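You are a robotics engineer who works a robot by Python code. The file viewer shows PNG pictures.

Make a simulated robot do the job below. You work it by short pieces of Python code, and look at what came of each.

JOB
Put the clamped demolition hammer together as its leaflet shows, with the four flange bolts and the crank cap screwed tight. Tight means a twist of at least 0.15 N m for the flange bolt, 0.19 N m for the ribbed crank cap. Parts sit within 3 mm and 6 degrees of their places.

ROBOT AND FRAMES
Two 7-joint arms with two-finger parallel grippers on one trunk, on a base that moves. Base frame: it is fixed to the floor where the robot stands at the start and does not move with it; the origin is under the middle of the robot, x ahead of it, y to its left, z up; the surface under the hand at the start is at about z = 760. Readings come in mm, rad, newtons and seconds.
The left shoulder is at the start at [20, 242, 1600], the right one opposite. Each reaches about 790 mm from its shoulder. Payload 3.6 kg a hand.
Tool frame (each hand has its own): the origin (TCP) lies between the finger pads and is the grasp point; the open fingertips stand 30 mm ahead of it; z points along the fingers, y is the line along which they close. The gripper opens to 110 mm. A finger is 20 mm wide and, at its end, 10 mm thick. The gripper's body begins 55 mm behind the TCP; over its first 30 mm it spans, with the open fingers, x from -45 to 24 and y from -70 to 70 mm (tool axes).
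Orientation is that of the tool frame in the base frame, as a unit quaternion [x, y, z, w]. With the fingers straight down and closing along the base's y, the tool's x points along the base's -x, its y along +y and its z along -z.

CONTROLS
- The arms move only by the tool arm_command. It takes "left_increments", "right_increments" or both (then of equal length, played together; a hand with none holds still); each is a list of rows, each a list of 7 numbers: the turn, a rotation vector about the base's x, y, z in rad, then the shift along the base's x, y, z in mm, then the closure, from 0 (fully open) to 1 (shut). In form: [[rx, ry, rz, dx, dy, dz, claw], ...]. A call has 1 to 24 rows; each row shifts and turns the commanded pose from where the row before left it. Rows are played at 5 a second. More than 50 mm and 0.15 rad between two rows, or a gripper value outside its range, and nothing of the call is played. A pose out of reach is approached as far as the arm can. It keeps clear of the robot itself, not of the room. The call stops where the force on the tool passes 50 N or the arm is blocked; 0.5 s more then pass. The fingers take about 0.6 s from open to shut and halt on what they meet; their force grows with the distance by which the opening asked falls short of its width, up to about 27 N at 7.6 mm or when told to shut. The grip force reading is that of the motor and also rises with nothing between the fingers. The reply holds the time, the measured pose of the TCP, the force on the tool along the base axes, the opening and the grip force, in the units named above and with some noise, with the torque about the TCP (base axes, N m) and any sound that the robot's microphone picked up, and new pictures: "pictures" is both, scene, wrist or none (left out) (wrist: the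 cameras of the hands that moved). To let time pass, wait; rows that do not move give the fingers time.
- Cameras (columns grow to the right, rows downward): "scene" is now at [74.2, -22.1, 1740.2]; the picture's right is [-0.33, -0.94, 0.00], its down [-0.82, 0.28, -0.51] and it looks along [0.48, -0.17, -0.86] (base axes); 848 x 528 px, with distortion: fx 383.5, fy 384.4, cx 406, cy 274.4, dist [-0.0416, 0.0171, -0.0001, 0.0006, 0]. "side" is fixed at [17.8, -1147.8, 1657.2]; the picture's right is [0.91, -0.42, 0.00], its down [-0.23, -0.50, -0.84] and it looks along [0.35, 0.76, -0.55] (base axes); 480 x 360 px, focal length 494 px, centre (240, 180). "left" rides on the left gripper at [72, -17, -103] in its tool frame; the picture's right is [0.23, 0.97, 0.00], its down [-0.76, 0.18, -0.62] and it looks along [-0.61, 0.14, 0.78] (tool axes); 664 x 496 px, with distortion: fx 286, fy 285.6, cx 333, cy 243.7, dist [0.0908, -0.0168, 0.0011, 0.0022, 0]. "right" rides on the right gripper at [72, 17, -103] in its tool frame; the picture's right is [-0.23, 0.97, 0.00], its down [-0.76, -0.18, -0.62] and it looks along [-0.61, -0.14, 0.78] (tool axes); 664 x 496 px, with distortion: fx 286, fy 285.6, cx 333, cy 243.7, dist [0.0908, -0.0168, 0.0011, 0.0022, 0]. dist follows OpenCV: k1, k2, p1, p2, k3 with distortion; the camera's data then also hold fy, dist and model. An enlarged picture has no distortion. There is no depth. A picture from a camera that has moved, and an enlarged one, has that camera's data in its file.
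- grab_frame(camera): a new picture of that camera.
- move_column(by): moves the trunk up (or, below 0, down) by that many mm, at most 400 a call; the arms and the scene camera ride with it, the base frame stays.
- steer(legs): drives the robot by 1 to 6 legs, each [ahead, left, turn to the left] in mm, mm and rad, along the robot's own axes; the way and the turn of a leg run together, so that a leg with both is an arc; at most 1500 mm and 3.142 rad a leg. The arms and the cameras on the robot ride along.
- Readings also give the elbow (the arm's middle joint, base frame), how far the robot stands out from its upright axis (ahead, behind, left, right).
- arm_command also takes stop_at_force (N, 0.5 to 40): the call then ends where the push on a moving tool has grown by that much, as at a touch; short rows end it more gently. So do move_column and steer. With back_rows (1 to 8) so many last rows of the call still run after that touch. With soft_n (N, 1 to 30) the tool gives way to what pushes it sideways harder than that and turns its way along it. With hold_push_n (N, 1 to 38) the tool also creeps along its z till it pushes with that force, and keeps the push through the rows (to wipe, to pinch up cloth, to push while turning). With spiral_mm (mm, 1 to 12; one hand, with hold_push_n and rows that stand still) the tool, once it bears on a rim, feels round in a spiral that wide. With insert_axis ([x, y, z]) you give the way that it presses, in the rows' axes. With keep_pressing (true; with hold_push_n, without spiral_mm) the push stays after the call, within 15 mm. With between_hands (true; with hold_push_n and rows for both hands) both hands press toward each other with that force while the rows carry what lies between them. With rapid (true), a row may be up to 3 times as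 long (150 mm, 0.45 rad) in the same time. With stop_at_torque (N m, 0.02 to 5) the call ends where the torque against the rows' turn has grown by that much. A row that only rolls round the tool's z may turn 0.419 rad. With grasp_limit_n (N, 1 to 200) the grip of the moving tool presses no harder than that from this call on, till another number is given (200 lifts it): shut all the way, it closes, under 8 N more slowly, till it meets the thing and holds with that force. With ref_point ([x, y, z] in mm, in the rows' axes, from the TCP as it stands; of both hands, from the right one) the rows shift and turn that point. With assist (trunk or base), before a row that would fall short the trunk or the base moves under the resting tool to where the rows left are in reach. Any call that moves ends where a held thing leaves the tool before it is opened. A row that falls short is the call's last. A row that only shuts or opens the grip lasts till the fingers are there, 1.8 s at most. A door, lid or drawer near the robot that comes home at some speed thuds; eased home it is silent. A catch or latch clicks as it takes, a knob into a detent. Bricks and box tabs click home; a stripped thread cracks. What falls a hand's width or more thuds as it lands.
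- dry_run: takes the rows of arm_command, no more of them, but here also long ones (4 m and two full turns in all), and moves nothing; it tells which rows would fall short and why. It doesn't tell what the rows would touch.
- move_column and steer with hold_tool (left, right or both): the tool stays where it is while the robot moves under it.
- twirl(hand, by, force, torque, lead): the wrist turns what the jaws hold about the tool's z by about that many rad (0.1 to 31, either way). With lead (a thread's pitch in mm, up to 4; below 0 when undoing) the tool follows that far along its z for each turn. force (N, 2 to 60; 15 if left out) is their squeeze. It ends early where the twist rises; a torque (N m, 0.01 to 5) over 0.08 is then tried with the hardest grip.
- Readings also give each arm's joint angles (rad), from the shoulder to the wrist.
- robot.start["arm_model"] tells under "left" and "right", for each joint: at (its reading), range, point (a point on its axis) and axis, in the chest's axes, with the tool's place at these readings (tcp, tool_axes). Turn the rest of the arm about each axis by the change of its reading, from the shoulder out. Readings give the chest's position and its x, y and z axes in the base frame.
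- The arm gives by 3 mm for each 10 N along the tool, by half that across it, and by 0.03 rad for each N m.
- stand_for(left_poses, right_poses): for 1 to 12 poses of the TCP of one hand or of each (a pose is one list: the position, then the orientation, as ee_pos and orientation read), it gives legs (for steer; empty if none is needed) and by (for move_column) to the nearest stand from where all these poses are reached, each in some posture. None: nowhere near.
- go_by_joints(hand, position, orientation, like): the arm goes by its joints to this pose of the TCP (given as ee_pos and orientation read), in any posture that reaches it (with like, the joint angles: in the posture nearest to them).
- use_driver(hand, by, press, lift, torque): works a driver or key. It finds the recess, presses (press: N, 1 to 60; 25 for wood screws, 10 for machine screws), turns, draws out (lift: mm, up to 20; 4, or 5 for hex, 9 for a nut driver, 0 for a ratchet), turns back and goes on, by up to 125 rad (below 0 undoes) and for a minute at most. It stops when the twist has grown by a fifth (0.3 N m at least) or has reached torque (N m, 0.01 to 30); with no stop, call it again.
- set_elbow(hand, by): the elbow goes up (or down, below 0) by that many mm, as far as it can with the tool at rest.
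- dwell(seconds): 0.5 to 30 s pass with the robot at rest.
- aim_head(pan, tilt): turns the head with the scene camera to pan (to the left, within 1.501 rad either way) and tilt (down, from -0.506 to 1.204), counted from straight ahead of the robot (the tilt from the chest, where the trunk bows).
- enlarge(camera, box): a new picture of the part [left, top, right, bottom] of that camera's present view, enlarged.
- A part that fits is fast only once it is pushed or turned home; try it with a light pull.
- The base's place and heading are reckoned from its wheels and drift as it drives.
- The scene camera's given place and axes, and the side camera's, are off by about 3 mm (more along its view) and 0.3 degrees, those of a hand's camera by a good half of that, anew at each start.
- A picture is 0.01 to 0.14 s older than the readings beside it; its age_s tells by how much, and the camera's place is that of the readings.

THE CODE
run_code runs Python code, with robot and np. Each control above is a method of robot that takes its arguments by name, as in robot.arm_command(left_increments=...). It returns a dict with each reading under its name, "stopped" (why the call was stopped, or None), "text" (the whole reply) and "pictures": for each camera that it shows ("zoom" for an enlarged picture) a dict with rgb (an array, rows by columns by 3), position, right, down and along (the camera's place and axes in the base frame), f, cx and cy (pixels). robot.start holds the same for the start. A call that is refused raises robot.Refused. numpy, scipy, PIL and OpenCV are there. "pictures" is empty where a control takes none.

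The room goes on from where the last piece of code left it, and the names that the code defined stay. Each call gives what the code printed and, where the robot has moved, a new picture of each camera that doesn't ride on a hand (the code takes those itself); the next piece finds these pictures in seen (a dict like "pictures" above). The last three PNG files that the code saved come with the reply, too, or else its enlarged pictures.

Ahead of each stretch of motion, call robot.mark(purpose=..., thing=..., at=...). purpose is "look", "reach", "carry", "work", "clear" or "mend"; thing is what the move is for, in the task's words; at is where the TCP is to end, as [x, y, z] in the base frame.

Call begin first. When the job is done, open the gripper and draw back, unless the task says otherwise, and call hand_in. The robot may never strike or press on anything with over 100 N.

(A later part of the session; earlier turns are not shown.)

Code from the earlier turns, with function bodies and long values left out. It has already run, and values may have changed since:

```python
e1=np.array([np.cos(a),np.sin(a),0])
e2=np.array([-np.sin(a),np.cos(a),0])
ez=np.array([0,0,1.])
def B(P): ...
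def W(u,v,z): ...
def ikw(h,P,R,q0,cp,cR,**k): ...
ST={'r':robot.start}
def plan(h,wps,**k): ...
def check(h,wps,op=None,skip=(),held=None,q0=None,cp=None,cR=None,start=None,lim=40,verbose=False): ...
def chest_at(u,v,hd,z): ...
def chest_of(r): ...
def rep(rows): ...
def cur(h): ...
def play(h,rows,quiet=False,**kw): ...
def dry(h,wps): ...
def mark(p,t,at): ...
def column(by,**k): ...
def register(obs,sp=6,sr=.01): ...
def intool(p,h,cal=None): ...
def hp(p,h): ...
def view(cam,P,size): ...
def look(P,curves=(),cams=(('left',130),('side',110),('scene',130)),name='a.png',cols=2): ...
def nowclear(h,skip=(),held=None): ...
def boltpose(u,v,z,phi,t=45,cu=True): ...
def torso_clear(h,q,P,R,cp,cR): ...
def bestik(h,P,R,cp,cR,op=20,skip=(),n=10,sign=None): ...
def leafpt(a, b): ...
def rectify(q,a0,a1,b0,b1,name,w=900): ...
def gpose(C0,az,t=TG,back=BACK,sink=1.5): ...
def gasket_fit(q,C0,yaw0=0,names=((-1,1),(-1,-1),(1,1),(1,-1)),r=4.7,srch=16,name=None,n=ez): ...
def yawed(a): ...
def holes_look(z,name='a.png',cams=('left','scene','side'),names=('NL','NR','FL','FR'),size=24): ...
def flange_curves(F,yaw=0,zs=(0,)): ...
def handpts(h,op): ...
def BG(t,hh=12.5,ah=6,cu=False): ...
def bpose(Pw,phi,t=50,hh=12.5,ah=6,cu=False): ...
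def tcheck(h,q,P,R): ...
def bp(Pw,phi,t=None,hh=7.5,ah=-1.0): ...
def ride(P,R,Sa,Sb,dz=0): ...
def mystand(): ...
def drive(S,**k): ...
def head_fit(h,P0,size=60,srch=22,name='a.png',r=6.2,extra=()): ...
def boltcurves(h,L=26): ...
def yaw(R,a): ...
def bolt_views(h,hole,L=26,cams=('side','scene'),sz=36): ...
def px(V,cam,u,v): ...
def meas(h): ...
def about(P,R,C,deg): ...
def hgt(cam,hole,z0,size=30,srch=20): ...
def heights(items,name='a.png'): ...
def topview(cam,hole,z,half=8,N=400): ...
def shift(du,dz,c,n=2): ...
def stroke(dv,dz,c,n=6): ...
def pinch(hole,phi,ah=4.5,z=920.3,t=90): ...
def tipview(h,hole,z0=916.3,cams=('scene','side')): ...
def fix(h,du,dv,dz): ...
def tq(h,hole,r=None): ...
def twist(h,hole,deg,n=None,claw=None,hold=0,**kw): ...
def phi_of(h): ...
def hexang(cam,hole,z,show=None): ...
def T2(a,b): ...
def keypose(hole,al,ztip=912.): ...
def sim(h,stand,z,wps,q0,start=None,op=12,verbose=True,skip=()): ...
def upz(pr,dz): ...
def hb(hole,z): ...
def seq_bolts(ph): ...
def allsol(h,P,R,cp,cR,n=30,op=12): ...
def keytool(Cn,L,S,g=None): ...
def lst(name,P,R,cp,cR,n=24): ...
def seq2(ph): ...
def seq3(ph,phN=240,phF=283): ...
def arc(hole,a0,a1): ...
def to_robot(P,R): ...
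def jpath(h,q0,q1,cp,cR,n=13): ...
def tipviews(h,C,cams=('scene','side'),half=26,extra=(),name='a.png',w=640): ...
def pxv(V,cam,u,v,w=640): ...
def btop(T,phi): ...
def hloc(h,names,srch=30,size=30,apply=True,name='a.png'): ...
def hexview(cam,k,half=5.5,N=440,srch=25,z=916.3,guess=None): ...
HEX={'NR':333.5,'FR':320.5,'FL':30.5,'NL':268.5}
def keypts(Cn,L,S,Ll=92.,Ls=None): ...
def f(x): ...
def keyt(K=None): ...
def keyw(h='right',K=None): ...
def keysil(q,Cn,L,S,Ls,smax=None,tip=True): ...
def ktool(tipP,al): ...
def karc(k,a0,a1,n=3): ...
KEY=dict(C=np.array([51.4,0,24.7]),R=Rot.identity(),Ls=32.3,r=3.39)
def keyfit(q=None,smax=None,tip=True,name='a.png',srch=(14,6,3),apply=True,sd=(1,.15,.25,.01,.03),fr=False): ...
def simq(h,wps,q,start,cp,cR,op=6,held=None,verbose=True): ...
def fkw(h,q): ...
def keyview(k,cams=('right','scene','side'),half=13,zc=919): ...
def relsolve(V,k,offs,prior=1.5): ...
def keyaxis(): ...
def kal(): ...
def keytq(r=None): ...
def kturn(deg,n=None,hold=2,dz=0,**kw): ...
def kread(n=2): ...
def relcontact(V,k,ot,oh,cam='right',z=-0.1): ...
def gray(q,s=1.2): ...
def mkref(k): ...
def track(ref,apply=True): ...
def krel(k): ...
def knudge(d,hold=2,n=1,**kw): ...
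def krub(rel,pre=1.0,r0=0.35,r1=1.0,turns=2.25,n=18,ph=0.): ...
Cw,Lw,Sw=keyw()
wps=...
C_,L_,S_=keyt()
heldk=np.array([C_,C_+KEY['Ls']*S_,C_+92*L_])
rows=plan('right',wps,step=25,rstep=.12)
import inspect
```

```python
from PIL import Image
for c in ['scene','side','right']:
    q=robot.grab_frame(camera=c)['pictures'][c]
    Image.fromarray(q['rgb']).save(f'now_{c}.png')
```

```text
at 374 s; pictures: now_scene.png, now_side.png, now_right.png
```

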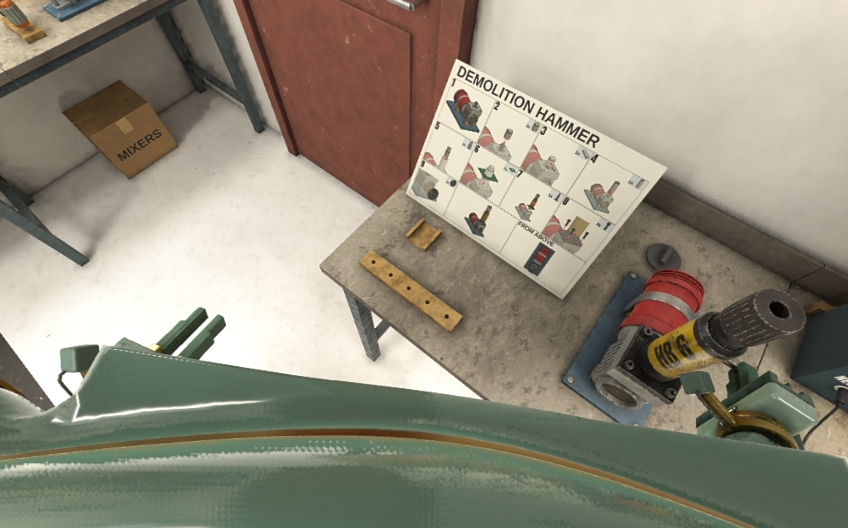

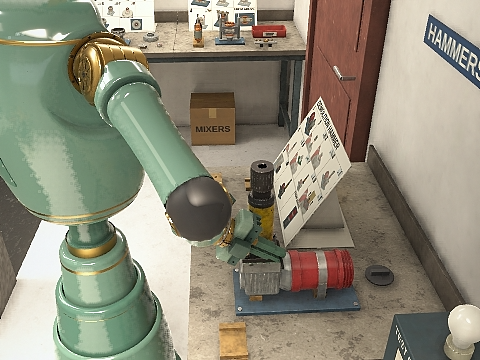

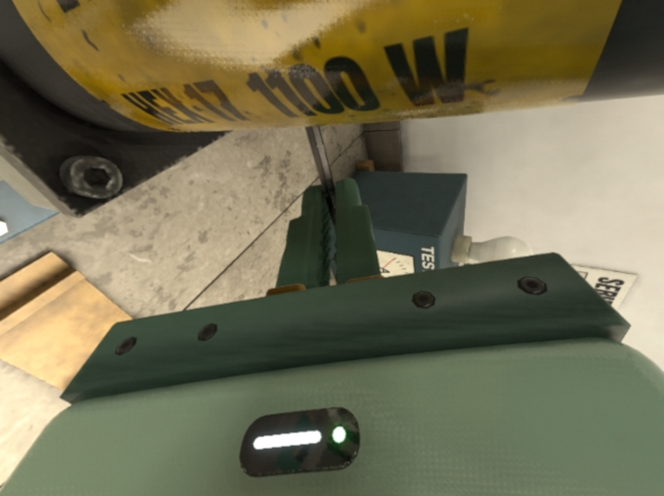

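```python
for P_,R_,*_ in wps:
    C,L,S=keyt(); print(B(P_), 'tip',B(P_+R_.apply(C+KEY['Ls']*S)), round(np.degrees(np.arctan2(R_.apply(L)@e2,R_.apply(L)@e1))%360,1))
mark('carry','hex key',wps[-1][0])
r=play('right',rows+[[0,0,0,0,0,0,1.]]*2)
krel('FL')
keyfit(name='k.png')
V=keyview('FL')
```

```text
[ 64.  -81.7 970.1] tip [ 43. -30. 926.] 315.0
[ 99.3 -26.1 970.1] tip [ 50.  -0. 926.] 355.0
[ 97.8  30.  969.1] tip [ 42.  28. 925.] 25.0
[ 88.3  40.5 966.6] tip [ 33.   33.2 922.5] 30.5
right t 378.5 B [ 88.5  40.8 966.2] z [-0.428  0.768 -0.477] x [-0.871 -0.492 -0.009] Fb [-0.1 -0.3 -0.3] Tb [-0.01 -0.02  0.  ] open 5.3 grip 27.3 q [ 0.61  1.11 -1.08  1.22 -1.06  1.47  2.26] el [ -45. -222. 1212.] 
tip-head L 0.33 N -0.25 z 5.82 S [-0. -0. -1.] al 30.4
key d [ 0.11 -0.08 -0.02] [-0.04  0.78] edge -0.72 rms 0.63 tip [ 52.46 -28.43  38.41] L [-0.999 -0.     0.033] S [ 0.016 -0.879  0.477]
tip [ 33.2  32.9 922.4] alpha 31.1 S [-0.006 -0.003 -1.   ]
at 379 s; pictures: scene, side, k.png, a.png
```

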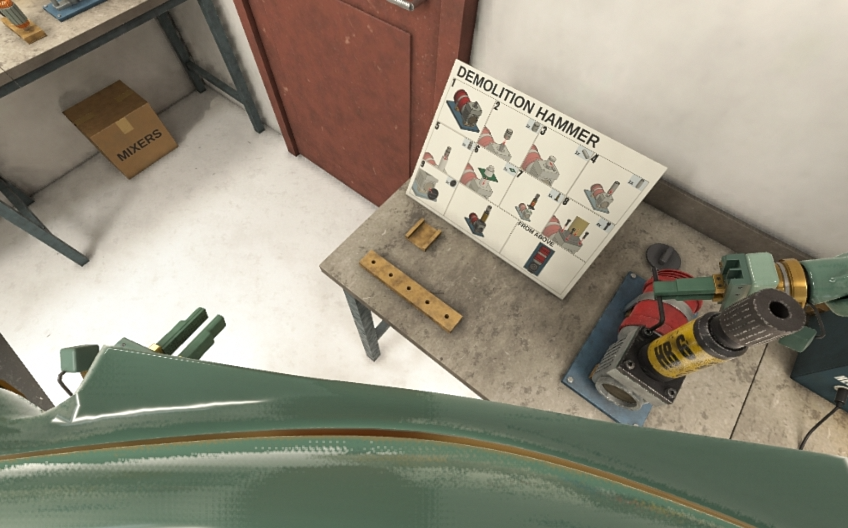

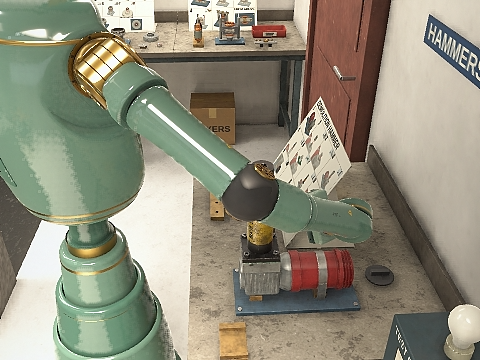

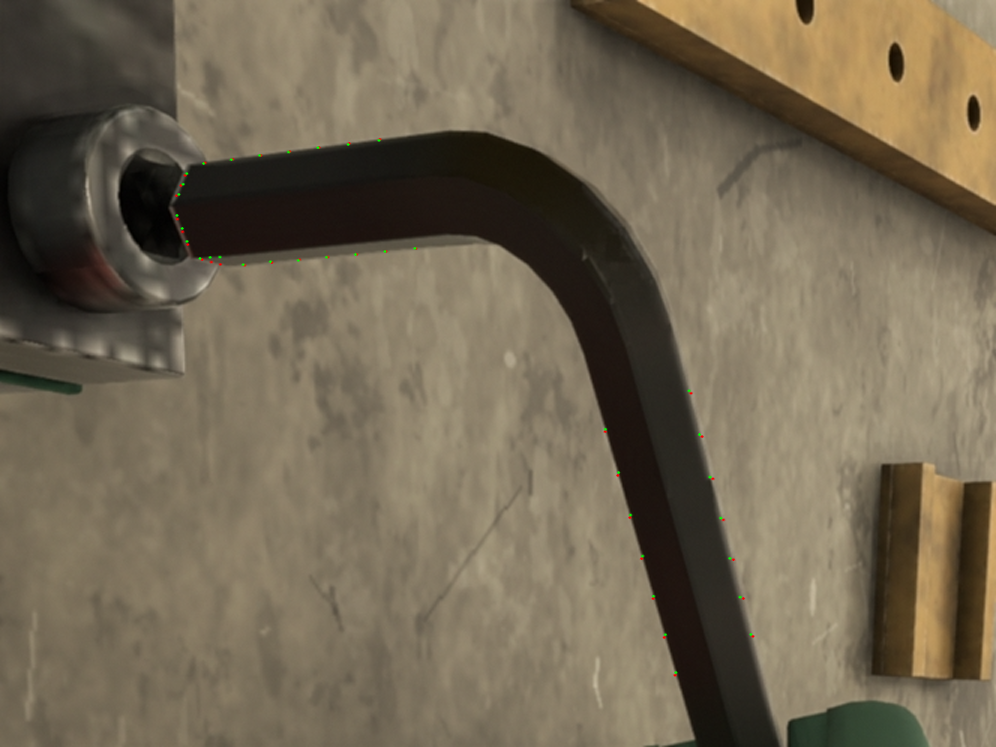

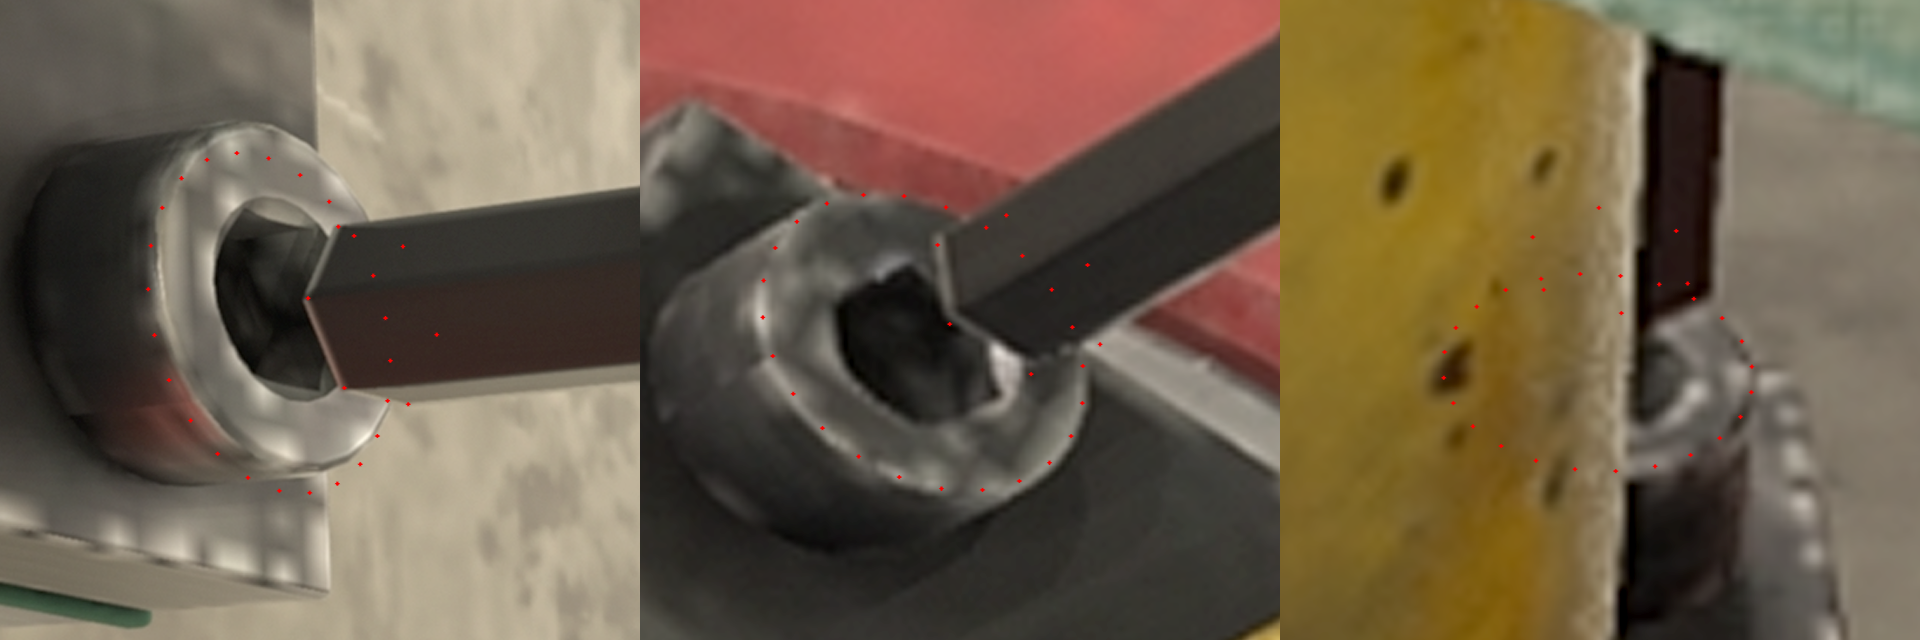

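```python
x,rel=relsolve(V,'FL',{'right':((0,0),(8,-24)),'scene':((4,-11),(0,0))})
x2,rel2=relsolve(V,'FL',{'right':((0,0),(8,-24)),'scene':((4,-11),(0,0)),'side':((24,14),(0,-2))})
```

```text
correction [ 0.85 -0.06 -0.43] res [-0.  -0.1  0.  -0.1] sd [0.09 0.09 0.13] tip-head [ 1.05 -0.36  5.67]
correction [ 0.92 -0.11 -0.57] res [-1.2  0.5 -0.   0.1 -0.5 -1.3] sd [0.07 0.08 0.1 ] tip-head [ 1.12 -0.41  5.53]
at 379 s; pictures: none, as the robot has not moved
```

```python
fix('right',0.88,-0.08,-0.5)
ims=[hexview('scene','FL',guess=31),hexview('scene','FL'),hexview('right','FL',guess=31)]
Image.fromarray(np.hstack(ims)).save('a.png'); krel('FL')
```

```text
BIAS [-1.07  -0.162  0.793]
tip-head L 0.69 N 0.93 z 5.60 S [-0.006 -0.003 -1.   ] al 31.1
at 379 s; pictures: a.png
```

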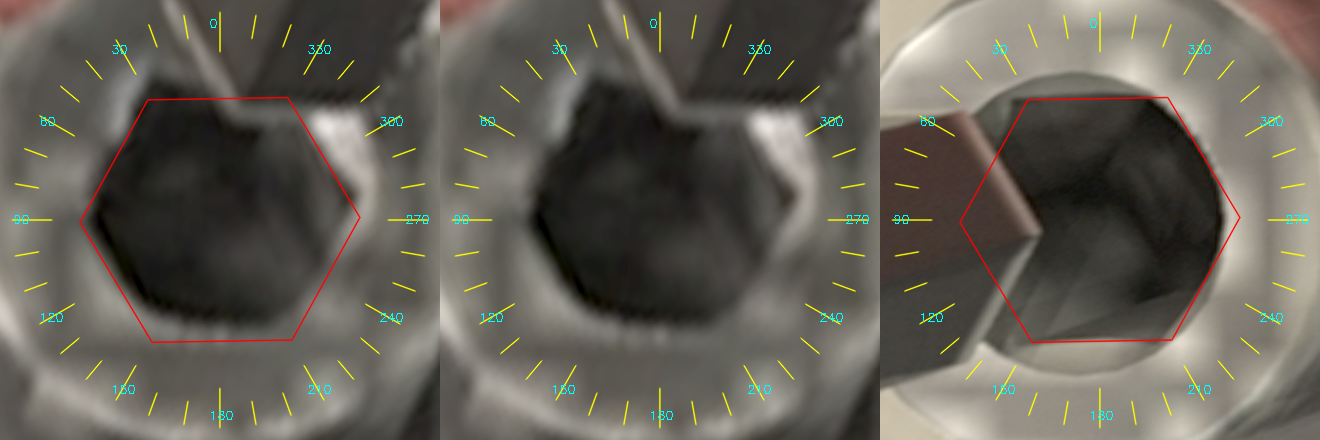

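```python
mark('work','flange bolt',cur('right')[0]-9.5*ez)
r=play('right',[[0,0,0,*map(float,-1.08*e1+0.38*e2-2.3*ez),1.],[0,0,0,0,0,-2.0,1.]]+[[0,0,0,0,0,0,1.]]*3)
krel('FL'); V=keyview('FL',half=10,zc=917)
```

```text
right t 379.6 B [ 88.2  41.  961.5] z [-0.427  0.768 -0.477] x [-0.872 -0.49  -0.009] Fb [-0.4 -0.4 -1. ] Tb [-0.02 -0.02 -0.02] open 5.3 grip 27.1 q [ 0.6   1.1  -1.08  1.21 -1.06  1.46  2.25] el [ -43. -222. 1209.] 
tip-head L -0.13 N 0.09 z 1.39 S [-0.006 -0.003 -1.   ] al 31.0
tip [ 32.9  33.1 917.7] alpha 31.0 S [-0.006 -0.003 -1.   ]
at 380 s; pictures: scene, side, a.png
```

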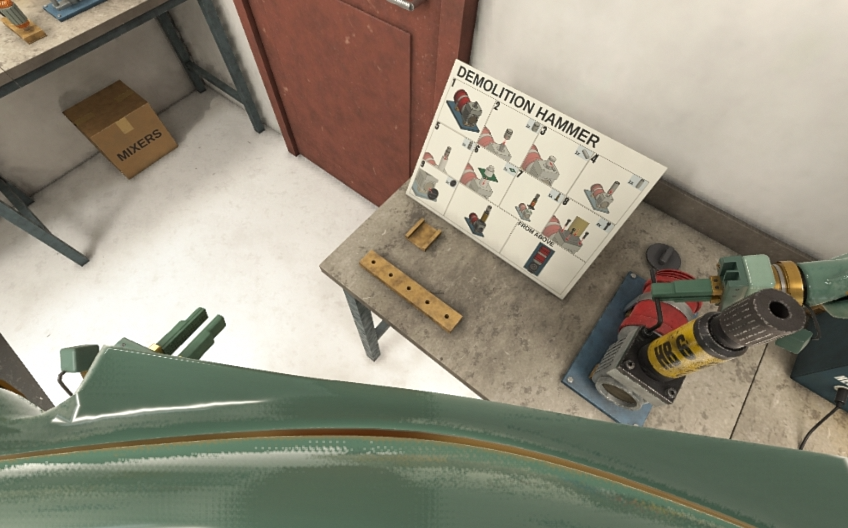

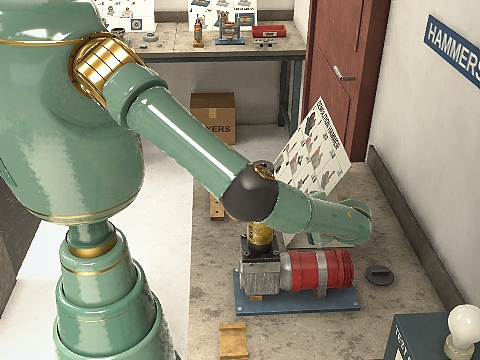

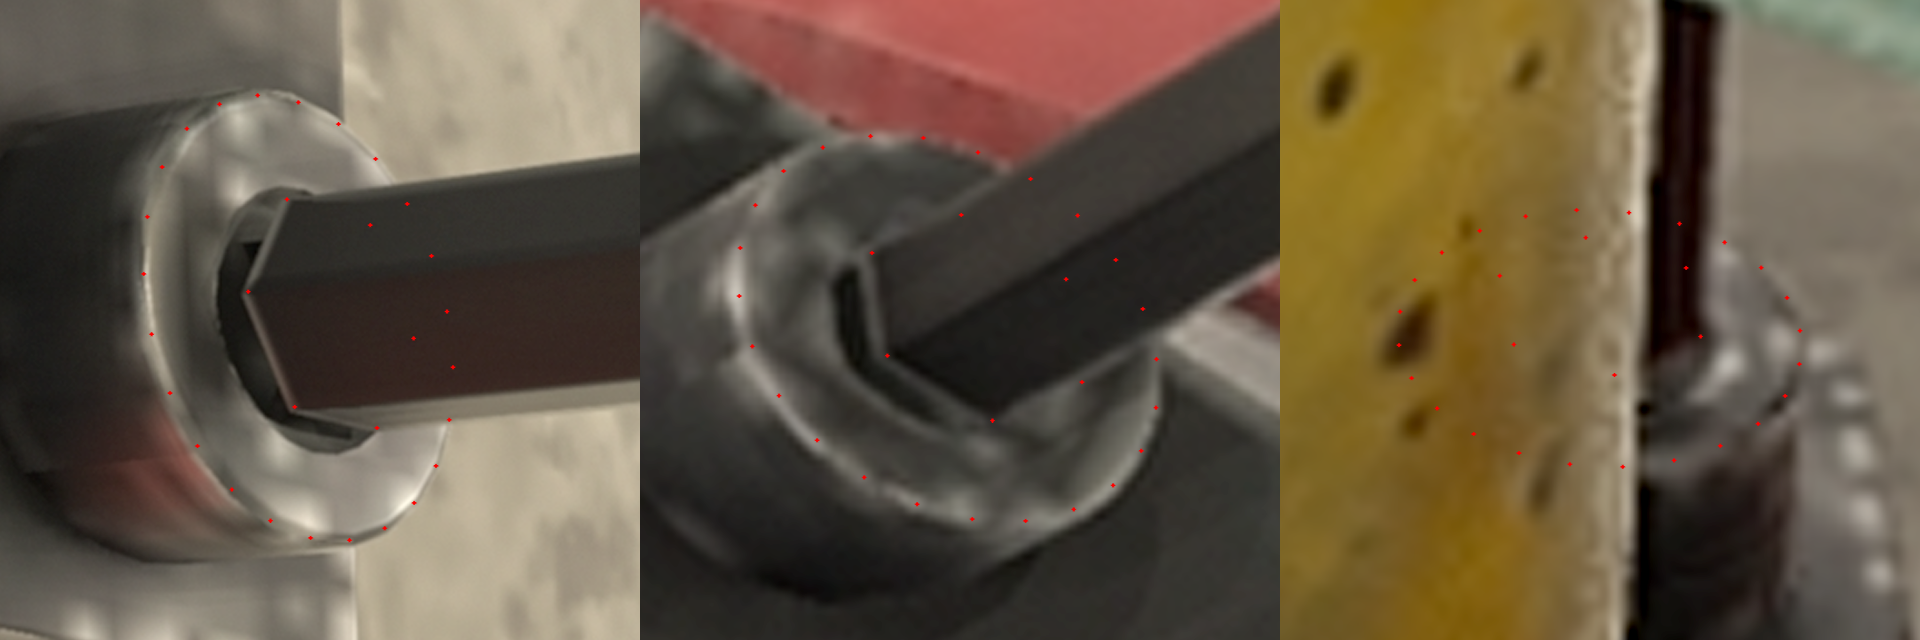

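```python
x,rel=relsolve(V,'FL',{'right':((-1,0),(0,0)),'scene':((-3,0),(0,0))})
c=-(rel[0]*e1+rel[1]*e2)*0.7
r=play('right',[[0,0,0,*map(float,c-0.7*ez),1.]]+[[0,0,0,0,0,-0.8,1.]]*6+[[0,0,0,0,0,0,1.]]*2,stop_at_force=2.5)
krel('FL'); V=keyview('FL',half=10,zc=917)
```

```text
correction [-0.01  0.04 -0.08] res [0.1 0.1 0.  0.1] sd [0.07 0.07 0.1 ] tip-head [-0.11 -0.06  1.32]
right t 381.6 B [ 88.2  41.1 956.1] z [-0.428  0.768 -0.476] x [-0.871 -0.491 -0.01 ] Fb [2.3 1.9 0.6] Tb [ 0.02 -0.03  0.01] open 5.3 grip 27.3 q [ 0.6   1.09 -1.08  1.19 -1.06  1.48  2.23] el [ -42. -217. 1211.] 
tip-head L -0.02 N -0.01 z -4.02 S [-0.006 -0.002 -1.   ] al 31.1
tip [ 32.9  33.2 912.3] alpha 31.1 S [-0.006 -0.002 -1.   ]
at 382 s; pictures: scene, side, a.png
```

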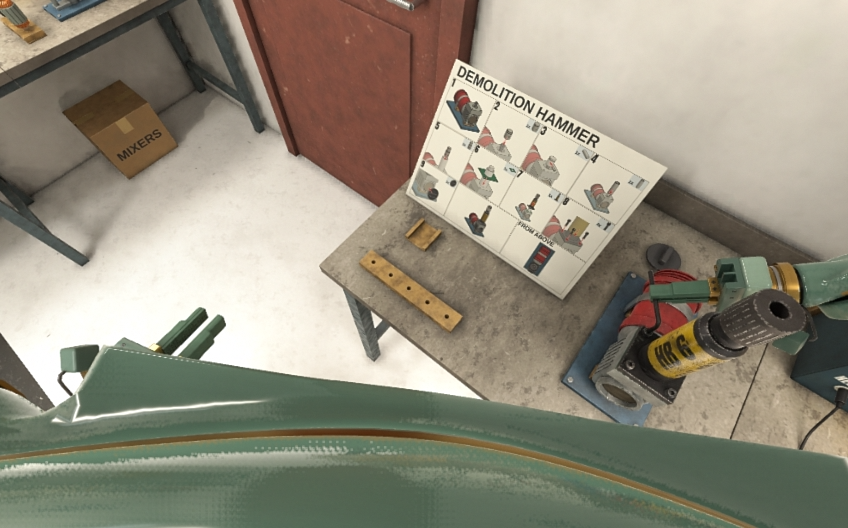

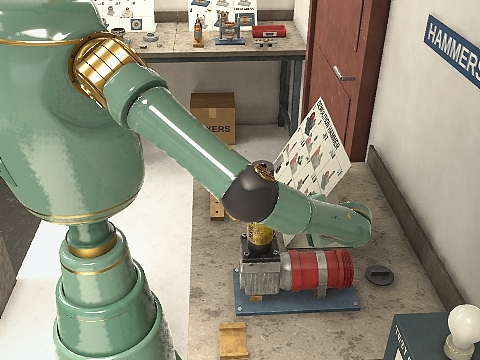

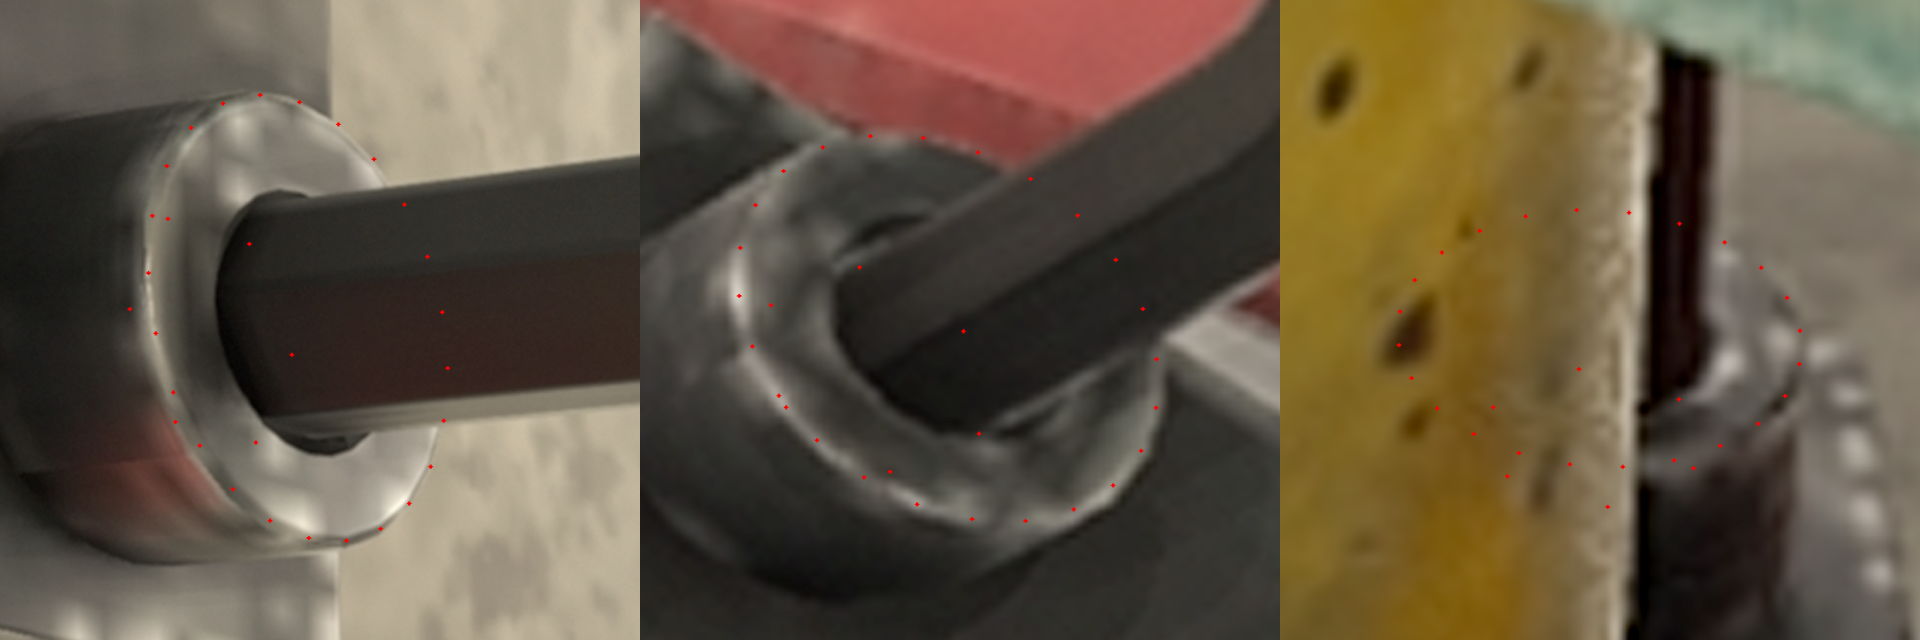

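```python
print(keytq().round(3))
r=kturn(-10,hold=3)
v=kread(1)
```

```text
[-0.021  0.008  0.065]
alpha 21.1 twist 0.153 Txy [-0.03 -0.08] F [-1.3  2.8 -2.6] open 5.3 None
twist [0.126] mean 0.126
at 383 s; pictures: scene, side
```

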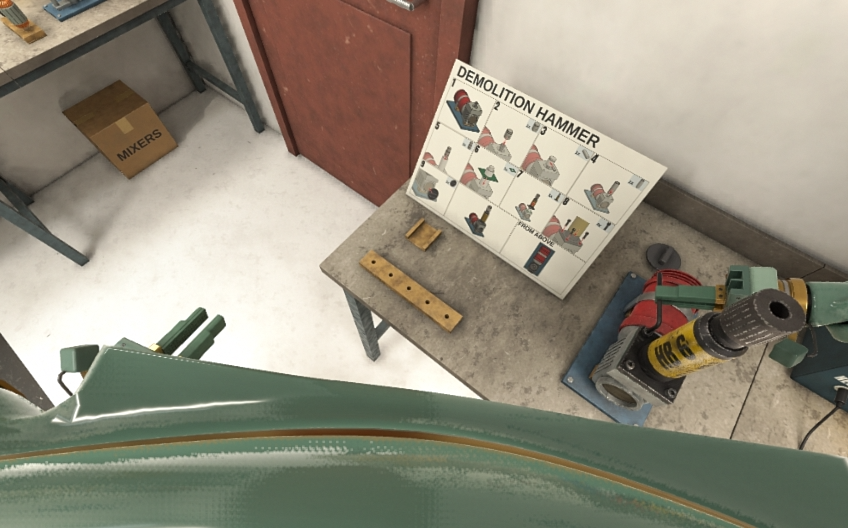

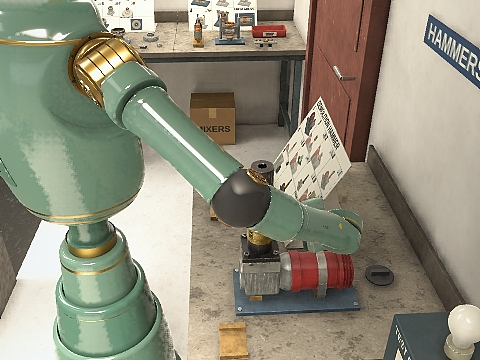

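```python
r=kturn(-5,hold=3)
v=kread(2)
```

```text
alpha 16.2 twist 0.237 Txy [-0.02 -0.1 ] F [-1.5  3.5 -2.5] open 5.3 None
twist [0.258 0.24 ] mean 0.249
at 386 s; pictures: scene, side
```

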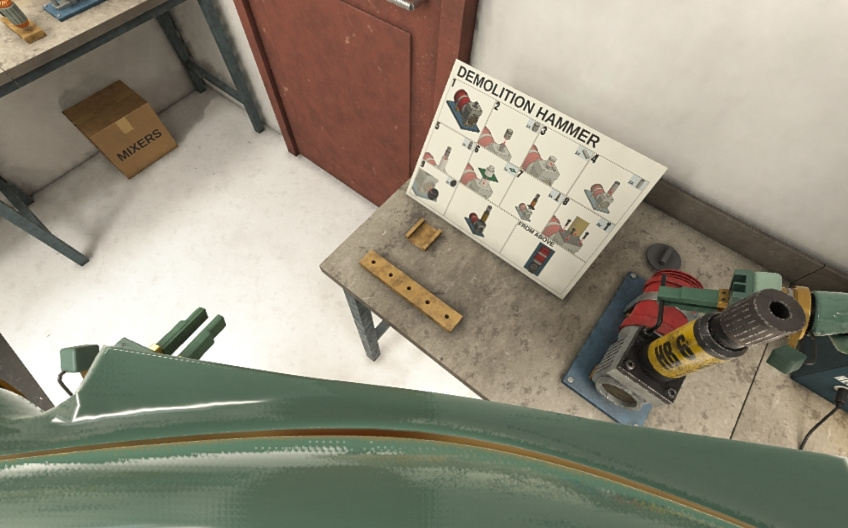

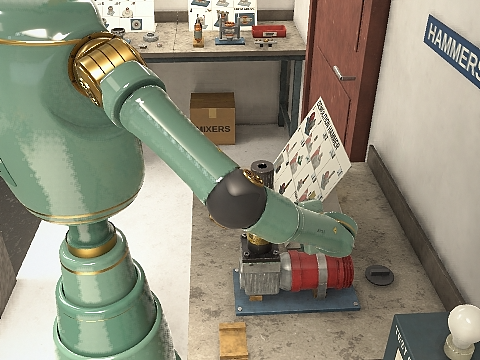

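```python
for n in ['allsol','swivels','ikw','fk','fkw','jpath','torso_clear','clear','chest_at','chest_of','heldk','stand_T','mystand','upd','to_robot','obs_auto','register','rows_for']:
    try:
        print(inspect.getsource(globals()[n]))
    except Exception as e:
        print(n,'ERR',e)
print(np.array(robot.start['arm_model']['right']['range']))
print(mystand(), ST['r']['chest position'], ST['r']['right_joint angles'])
```

```text
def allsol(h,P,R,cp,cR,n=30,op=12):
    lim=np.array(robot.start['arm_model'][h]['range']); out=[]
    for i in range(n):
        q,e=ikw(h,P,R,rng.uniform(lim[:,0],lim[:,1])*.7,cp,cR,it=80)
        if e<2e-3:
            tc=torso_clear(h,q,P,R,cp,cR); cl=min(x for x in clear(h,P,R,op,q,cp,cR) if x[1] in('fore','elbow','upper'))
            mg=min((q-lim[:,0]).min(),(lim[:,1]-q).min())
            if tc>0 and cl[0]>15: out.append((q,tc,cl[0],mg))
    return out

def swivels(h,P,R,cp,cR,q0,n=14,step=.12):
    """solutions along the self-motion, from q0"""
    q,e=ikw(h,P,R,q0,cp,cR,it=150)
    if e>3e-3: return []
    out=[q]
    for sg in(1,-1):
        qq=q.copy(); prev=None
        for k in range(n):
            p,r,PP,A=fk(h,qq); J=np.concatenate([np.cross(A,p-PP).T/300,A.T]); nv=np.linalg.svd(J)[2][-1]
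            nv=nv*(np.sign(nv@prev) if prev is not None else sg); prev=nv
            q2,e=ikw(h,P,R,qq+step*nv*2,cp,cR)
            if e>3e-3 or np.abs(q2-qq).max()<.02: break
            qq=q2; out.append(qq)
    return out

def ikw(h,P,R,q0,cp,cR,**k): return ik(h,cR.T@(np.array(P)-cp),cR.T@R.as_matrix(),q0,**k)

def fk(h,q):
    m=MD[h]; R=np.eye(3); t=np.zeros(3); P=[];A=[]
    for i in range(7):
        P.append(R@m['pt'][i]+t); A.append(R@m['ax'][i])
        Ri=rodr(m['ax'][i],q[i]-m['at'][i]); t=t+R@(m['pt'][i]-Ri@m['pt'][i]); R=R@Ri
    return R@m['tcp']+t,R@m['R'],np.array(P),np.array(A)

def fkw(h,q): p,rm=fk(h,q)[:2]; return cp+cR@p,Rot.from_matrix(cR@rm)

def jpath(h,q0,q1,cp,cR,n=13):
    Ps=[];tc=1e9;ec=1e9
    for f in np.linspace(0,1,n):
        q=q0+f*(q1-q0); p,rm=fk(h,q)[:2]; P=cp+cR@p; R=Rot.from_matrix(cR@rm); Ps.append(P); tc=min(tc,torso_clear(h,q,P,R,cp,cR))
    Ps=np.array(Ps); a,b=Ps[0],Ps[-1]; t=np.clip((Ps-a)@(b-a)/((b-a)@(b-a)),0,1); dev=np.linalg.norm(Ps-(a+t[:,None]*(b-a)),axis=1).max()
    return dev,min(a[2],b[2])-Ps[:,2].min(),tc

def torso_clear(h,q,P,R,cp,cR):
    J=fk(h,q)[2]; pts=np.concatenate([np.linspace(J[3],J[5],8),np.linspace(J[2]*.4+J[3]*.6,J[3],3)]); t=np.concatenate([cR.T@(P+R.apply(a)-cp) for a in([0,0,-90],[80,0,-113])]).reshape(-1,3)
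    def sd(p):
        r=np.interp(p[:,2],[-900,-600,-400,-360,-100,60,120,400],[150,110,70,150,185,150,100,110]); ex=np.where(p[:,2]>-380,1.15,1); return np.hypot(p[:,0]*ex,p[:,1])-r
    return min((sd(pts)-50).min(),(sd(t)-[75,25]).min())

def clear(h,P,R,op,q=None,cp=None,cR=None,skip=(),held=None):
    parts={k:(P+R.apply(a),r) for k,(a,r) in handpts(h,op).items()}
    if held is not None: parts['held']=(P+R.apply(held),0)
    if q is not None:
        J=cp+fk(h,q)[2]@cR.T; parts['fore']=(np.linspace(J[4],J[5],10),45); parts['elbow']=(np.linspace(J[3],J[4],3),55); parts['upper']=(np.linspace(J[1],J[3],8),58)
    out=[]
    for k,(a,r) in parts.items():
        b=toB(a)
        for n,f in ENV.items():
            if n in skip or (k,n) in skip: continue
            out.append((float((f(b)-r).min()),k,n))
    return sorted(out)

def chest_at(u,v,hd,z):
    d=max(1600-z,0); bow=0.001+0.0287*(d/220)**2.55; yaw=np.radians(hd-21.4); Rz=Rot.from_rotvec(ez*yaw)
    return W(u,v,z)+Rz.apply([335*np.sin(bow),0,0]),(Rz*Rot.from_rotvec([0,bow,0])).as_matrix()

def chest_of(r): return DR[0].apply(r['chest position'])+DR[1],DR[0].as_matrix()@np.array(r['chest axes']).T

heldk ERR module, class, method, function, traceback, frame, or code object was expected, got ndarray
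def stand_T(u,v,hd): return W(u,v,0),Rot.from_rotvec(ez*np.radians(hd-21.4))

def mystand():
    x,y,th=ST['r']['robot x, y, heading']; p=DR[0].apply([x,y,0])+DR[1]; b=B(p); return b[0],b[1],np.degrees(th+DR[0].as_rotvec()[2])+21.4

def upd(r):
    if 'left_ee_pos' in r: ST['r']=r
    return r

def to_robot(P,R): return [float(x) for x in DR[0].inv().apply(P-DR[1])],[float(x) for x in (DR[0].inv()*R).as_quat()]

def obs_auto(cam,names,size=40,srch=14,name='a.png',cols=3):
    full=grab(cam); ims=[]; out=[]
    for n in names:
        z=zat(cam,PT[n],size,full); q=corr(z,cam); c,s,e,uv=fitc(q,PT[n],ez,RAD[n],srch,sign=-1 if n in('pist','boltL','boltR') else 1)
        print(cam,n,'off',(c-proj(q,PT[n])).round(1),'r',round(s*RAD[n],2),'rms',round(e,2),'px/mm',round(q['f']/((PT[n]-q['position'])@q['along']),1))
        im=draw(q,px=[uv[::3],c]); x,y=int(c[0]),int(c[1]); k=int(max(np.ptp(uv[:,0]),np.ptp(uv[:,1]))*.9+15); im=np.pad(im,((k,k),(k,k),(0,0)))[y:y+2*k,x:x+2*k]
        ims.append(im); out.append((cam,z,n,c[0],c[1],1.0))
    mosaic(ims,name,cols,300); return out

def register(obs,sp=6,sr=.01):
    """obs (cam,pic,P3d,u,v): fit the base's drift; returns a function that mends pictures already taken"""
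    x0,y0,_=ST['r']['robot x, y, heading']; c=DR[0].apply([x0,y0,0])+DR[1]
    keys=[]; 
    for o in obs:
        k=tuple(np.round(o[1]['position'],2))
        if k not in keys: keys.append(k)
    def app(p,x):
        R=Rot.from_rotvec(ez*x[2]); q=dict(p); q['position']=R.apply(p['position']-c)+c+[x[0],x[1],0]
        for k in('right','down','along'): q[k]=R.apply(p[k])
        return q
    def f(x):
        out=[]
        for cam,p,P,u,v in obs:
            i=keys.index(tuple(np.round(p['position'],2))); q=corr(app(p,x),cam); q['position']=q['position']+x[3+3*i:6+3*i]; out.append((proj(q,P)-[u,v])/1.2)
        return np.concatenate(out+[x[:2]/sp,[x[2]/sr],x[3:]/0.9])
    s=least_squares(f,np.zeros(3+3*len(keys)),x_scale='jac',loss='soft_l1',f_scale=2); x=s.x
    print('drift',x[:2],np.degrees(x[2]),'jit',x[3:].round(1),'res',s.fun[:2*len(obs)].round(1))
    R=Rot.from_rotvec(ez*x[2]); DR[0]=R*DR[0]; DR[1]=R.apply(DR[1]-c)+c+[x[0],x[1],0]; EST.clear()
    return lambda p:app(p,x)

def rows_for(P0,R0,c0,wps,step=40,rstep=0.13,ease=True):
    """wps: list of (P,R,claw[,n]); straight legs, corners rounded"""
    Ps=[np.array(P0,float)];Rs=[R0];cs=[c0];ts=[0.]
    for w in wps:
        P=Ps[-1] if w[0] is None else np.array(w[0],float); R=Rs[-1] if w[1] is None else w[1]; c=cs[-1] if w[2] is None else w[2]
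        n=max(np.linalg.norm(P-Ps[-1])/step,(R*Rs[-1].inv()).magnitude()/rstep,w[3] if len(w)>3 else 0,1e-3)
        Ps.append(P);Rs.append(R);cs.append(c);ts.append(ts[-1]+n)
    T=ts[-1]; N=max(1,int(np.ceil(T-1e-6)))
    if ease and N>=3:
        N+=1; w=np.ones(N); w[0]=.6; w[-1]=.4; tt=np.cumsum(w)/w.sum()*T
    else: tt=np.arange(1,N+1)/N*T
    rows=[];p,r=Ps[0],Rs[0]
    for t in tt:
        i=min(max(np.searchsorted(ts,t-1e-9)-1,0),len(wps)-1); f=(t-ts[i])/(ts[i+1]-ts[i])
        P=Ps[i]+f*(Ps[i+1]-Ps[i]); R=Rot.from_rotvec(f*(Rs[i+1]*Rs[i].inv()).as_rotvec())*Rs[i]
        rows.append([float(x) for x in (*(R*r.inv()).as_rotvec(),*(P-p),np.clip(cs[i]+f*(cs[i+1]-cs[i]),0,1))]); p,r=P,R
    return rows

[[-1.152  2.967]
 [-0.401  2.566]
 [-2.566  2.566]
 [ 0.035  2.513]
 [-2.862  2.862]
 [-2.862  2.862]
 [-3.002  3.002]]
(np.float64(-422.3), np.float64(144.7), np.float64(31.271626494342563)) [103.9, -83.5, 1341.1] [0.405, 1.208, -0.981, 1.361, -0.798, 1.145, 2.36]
at 386 s; pictures: none, as the robot has not moved
```

```python
def KW(u,v,z,al): return ktool(W(u,v,z),al)
cp,cR=chest_of(ST['r']); q0=np.array(ST['r']['right_joint angles'])
way1=[('up',*KW(33,33.2,923,20)),('a',*KW(44,25,926,10)),('b',*KW(50,0,928,345)),('c',*KW(42,-36,930,310)),('d',*KW(0,-58,932,285)),('e',*KW(-48,-36,932,262))]
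o,qh=simq('right',way1,q0,cur('right'),cp,cR,held=heldk)
H=way1[-1][1:]
way2=[('f',*KW(-56,0,930,235)),('g',*KW(-40,29,925,212)),('NL',*KW(-33,33,922.5,208.5)),('in',*KW(-33,33,912.3,208.5)),('sw',*KW(-33,33,912.3,185))]
res=[]
S0=np.array(mystand())
for hd in (10,0,-10,-20,-30,-40):
  for u in (-422,-470,-520):
    for v in (145,200,260,320):
        # arm follows while the base moves, tool held
        q=qh.copy(); ok=True; tcm=1e9
        for f in np.linspace(0,1,7)[1:]:
            S=S0+f*(np.array([u,v,hd])-S0); c_=chest_at(*S,1341); q,e=ikw('right',*H,q,*c_); ok&=e<3e-3; tcm=min(tcm,torso_clear('right',q,*H,*c_))
        if not ok: continue
        o,q2=simq('right',way2,q,H,*c_,verbose=False)
        res.append((u,v,hd,o[:,0].max(),min(o[:,1].min(),tcm),o[:,2].min(),o[:,3].max(),q2))
for x in res:
    if x[3]<5e-3: print(x[:3],'tc %.0f mg %.2f st %.2f'%x[4:7],x[7].round(2))
```

```text
up        e 0.001 torso  223 mg 0.64 st 0.04 [ 0.45  1.21 -1.    1.37 -0.86  1.21  2.36] (36, 'cam', 'barrel')
a         e 0.000 torso  226 mg 0.61 st 0.10 [ 0.33  1.29 -0.93  1.44 -0.66  1.03  2.39] (39, 'cam', 'barrel')
b         e 0.000 torso  233 mg 0.63 st 0.24 [-0.14  1.49 -0.73  1.68  0.25  0.61  1.99] (41, 'cam', 'barrel')
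c         e 0.000 torso  248 mg 0.49 st 0.30 [-0.41  1.64 -0.84  2.02  1.59  0.98  0.79] (45, 'cam', 'barrel')
d         e 0.000 torso  177 mg 0.25 st 0.12 [-0.47  1.53 -0.94  2.26  1.73  1.56  0.34] (54, 'cam', 'barrel')
e         e 0.000 torso   59 mg 0.12 st 0.12 [-0.5   1.11 -0.89  2.39  1.53  2.14 -0.25] (64, 'body', 'barrel')
(-422, 200, 10) tc -69 mg 0.06 st 0.12 [ 0.   -0.34 -0.31  1.6   0.68  2.58 -0.95]
(-422, 260, 10) tc -24 mg 0.19 st 0.12 [-0.04 -0.18 -0.3   1.75  0.79  2.61 -1.03]
(-422, 320, 10) tc 24 mg 0.18 st 0.14 [-0.07  0.02 -0.28  1.85  0.89  2.68 -1.11]
(-470, 200, 10) tc -29 mg 0.11 st 0.14 [ 0.17 -0.29 -0.29  1.45  0.73  2.65 -0.99]
(-470, 260, 10) tc 2 mg 0.18 st 0.13 [ 0.12 -0.12 -0.3   1.6   0.83  2.68 -1.08]
(-470, 320, 10) tc 41 mg 0.11 st 0.14 [ 0.09  0.07 -0.3   1.71  0.93  2.75 -1.15]
(-520, 145, 10) tc -8 mg 0.06 st 0.13 [ 0.44 -0.34 -0.32  1.05  0.75  2.79 -0.93]
(-520, 200, 10) tc 5 mg 0.12 st 0.14 [ 0.36 -0.22 -0.32  1.26  0.81  2.74 -1.  ]
(-520, 260, 10) tc 32 mg 0.09 st 0.14 [ 0.3  -0.05 -0.34  1.42  0.9   2.77 -1.09]
(-520, 320, 10) tc 65 mg 0.06 st 0.14 [ 0.26  0.13 -0.36  1.53  1.03  2.8  -1.13]
(-422, 200, 0) tc -60 mg 0.06 st 0.13 [ 0.1  -0.34 -0.47  1.45  0.71  2.63 -0.97]
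(-422, 260, 0) tc -27 mg 0.19 st 0.14 [ 0.06 -0.21 -0.43  1.6   0.84  2.56 -0.99]
(-422, 320, 0) tc 18 mg 0.25 st 0.14 [ 0.06 -0.02 -0.43  1.71  0.96  2.61 -1.06]
(-470, 200, 0) tc -31 mg 0.06 st 0.14 [ 0.27 -0.34 -0.43  1.26  0.81  2.63 -0.92]
(-470, 260, 0) tc -0 mg 0.22 st 0.15 [ 0.24 -0.17 -0.45  1.43  0.91  2.64 -1.  ]
(-470, 320, 0) tc 38 mg 0.17 st 0.15 [ 0.23  0.02 -0.48  1.54  1.02  2.69 -1.07]
(-520, 200, 0) tc 7 mg 0.12 st 0.14 [ 0.5  -0.28 -0.53  1.01  0.99  2.72 -0.88]
(-520, 260, 0) tc 33 mg 0.13 st 0.15 [ 0.45 -0.11 -0.55  1.2   1.05  2.73 -0.97]
(-520, 320, 0) tc 68 mg 0.08 st 0.15 [ 0.44  0.08 -0.61  1.33  1.17  2.79 -1.03]
(-422, 200, -10) tc -57 mg 0.06 st 0.24 [ 0.21 -0.34 -0.67  1.28  0.76  2.74 -1.  ]
(-422, 260, -10) tc -28 mg 0.15 st 0.15 [ 0.15 -0.25 -0.57  1.44  0.92  2.51 -0.93]
(-422, 320, -10) tc 13 mg 0.31 st 0.15 [ 0.18 -0.07 -0.58  1.56  1.04  2.55 -1.  ]
(-470, 200, -10) tc -27 mg 0.06 st 0.24 [ 0.42 -0.34 -0.71  1.05  0.93  2.78 -0.94]
(-470, 260, -10) tc -3 mg 0.17 st 0.15 [ 0.36 -0.23 -0.62  1.24  1.03  2.6  -0.91]
(-470, 320, -10) tc 35 mg 0.23 st 0.15 [ 0.37 -0.05 -0.66  1.36  1.15  2.63 -0.96]
(-520, 200, -10) tc 4 mg 0.06 st 0.19 [ 0.74 -0.34 -0.97  0.68  1.52  2.69 -0.63]
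(-520, 260, -10) tc 29 mg 0.19 st 0.14 [ 0.61 -0.21 -0.77  0.95  1.33  2.62 -0.76]
(-520, 320, -10) tc 62 mg 0.23 st 0.15 [ 0.61 -0.03 -0.82  1.1   1.44  2.63 -0.81]
(-422, 260, -20) tc -32 mg 0.10 st 0.14 [ 0.25 -0.31 -0.72  1.28  1.03  2.47 -0.86]
(-422, 320, -20) tc 8 mg 0.27 st 0.15 [ 0.29 -0.13 -0.74  1.4   1.16  2.49 -0.91]
(-470, 260, -20) tc -8 mg 0.08 st 0.14 [ 0.48 -0.32 -0.8   1.01  1.23  2.52 -0.77]
(-470, 320, -20) tc 27 mg 0.22 st 0.14 [ 0.5  -0.15 -0.84  1.15  1.35  2.52 -0.81]
(-520, 260, -20) tc 10 mg 0.06 st 0.78 [ 0.96 -0.34 -1.57  0.59  2.4   2.42 -0.28]
(-520, 320, -20) tc 44 mg 0.15 st 0.14 [ 0.77 -0.2  -1.05  0.8   1.8   2.4  -0.53]
(-422, 260, -30) tc -31 mg 0.06 st 0.19 [ 0.39 -0.34 -0.97  1.09  1.21  2.53 -0.81]
(-422, 320, -30) tc -1 mg 0.17 st 0.14 [ 0.4  -0.22 -0.89  1.22  1.31  2.41 -0.8 ]
(-470, 320, -30) tc 32 mg 0.15 st 0.15 [ 0.74 -0.24 -1.25  0.91  1.8   2.49 -0.58]
(-422, 320, -40) tc 25 mg 0.14 st 0.15 [ 0.74 -0.26 -1.46  1.02  1.84  2.57 -0.62]
at 386 s; pictures: none, as the robot has not moved
```

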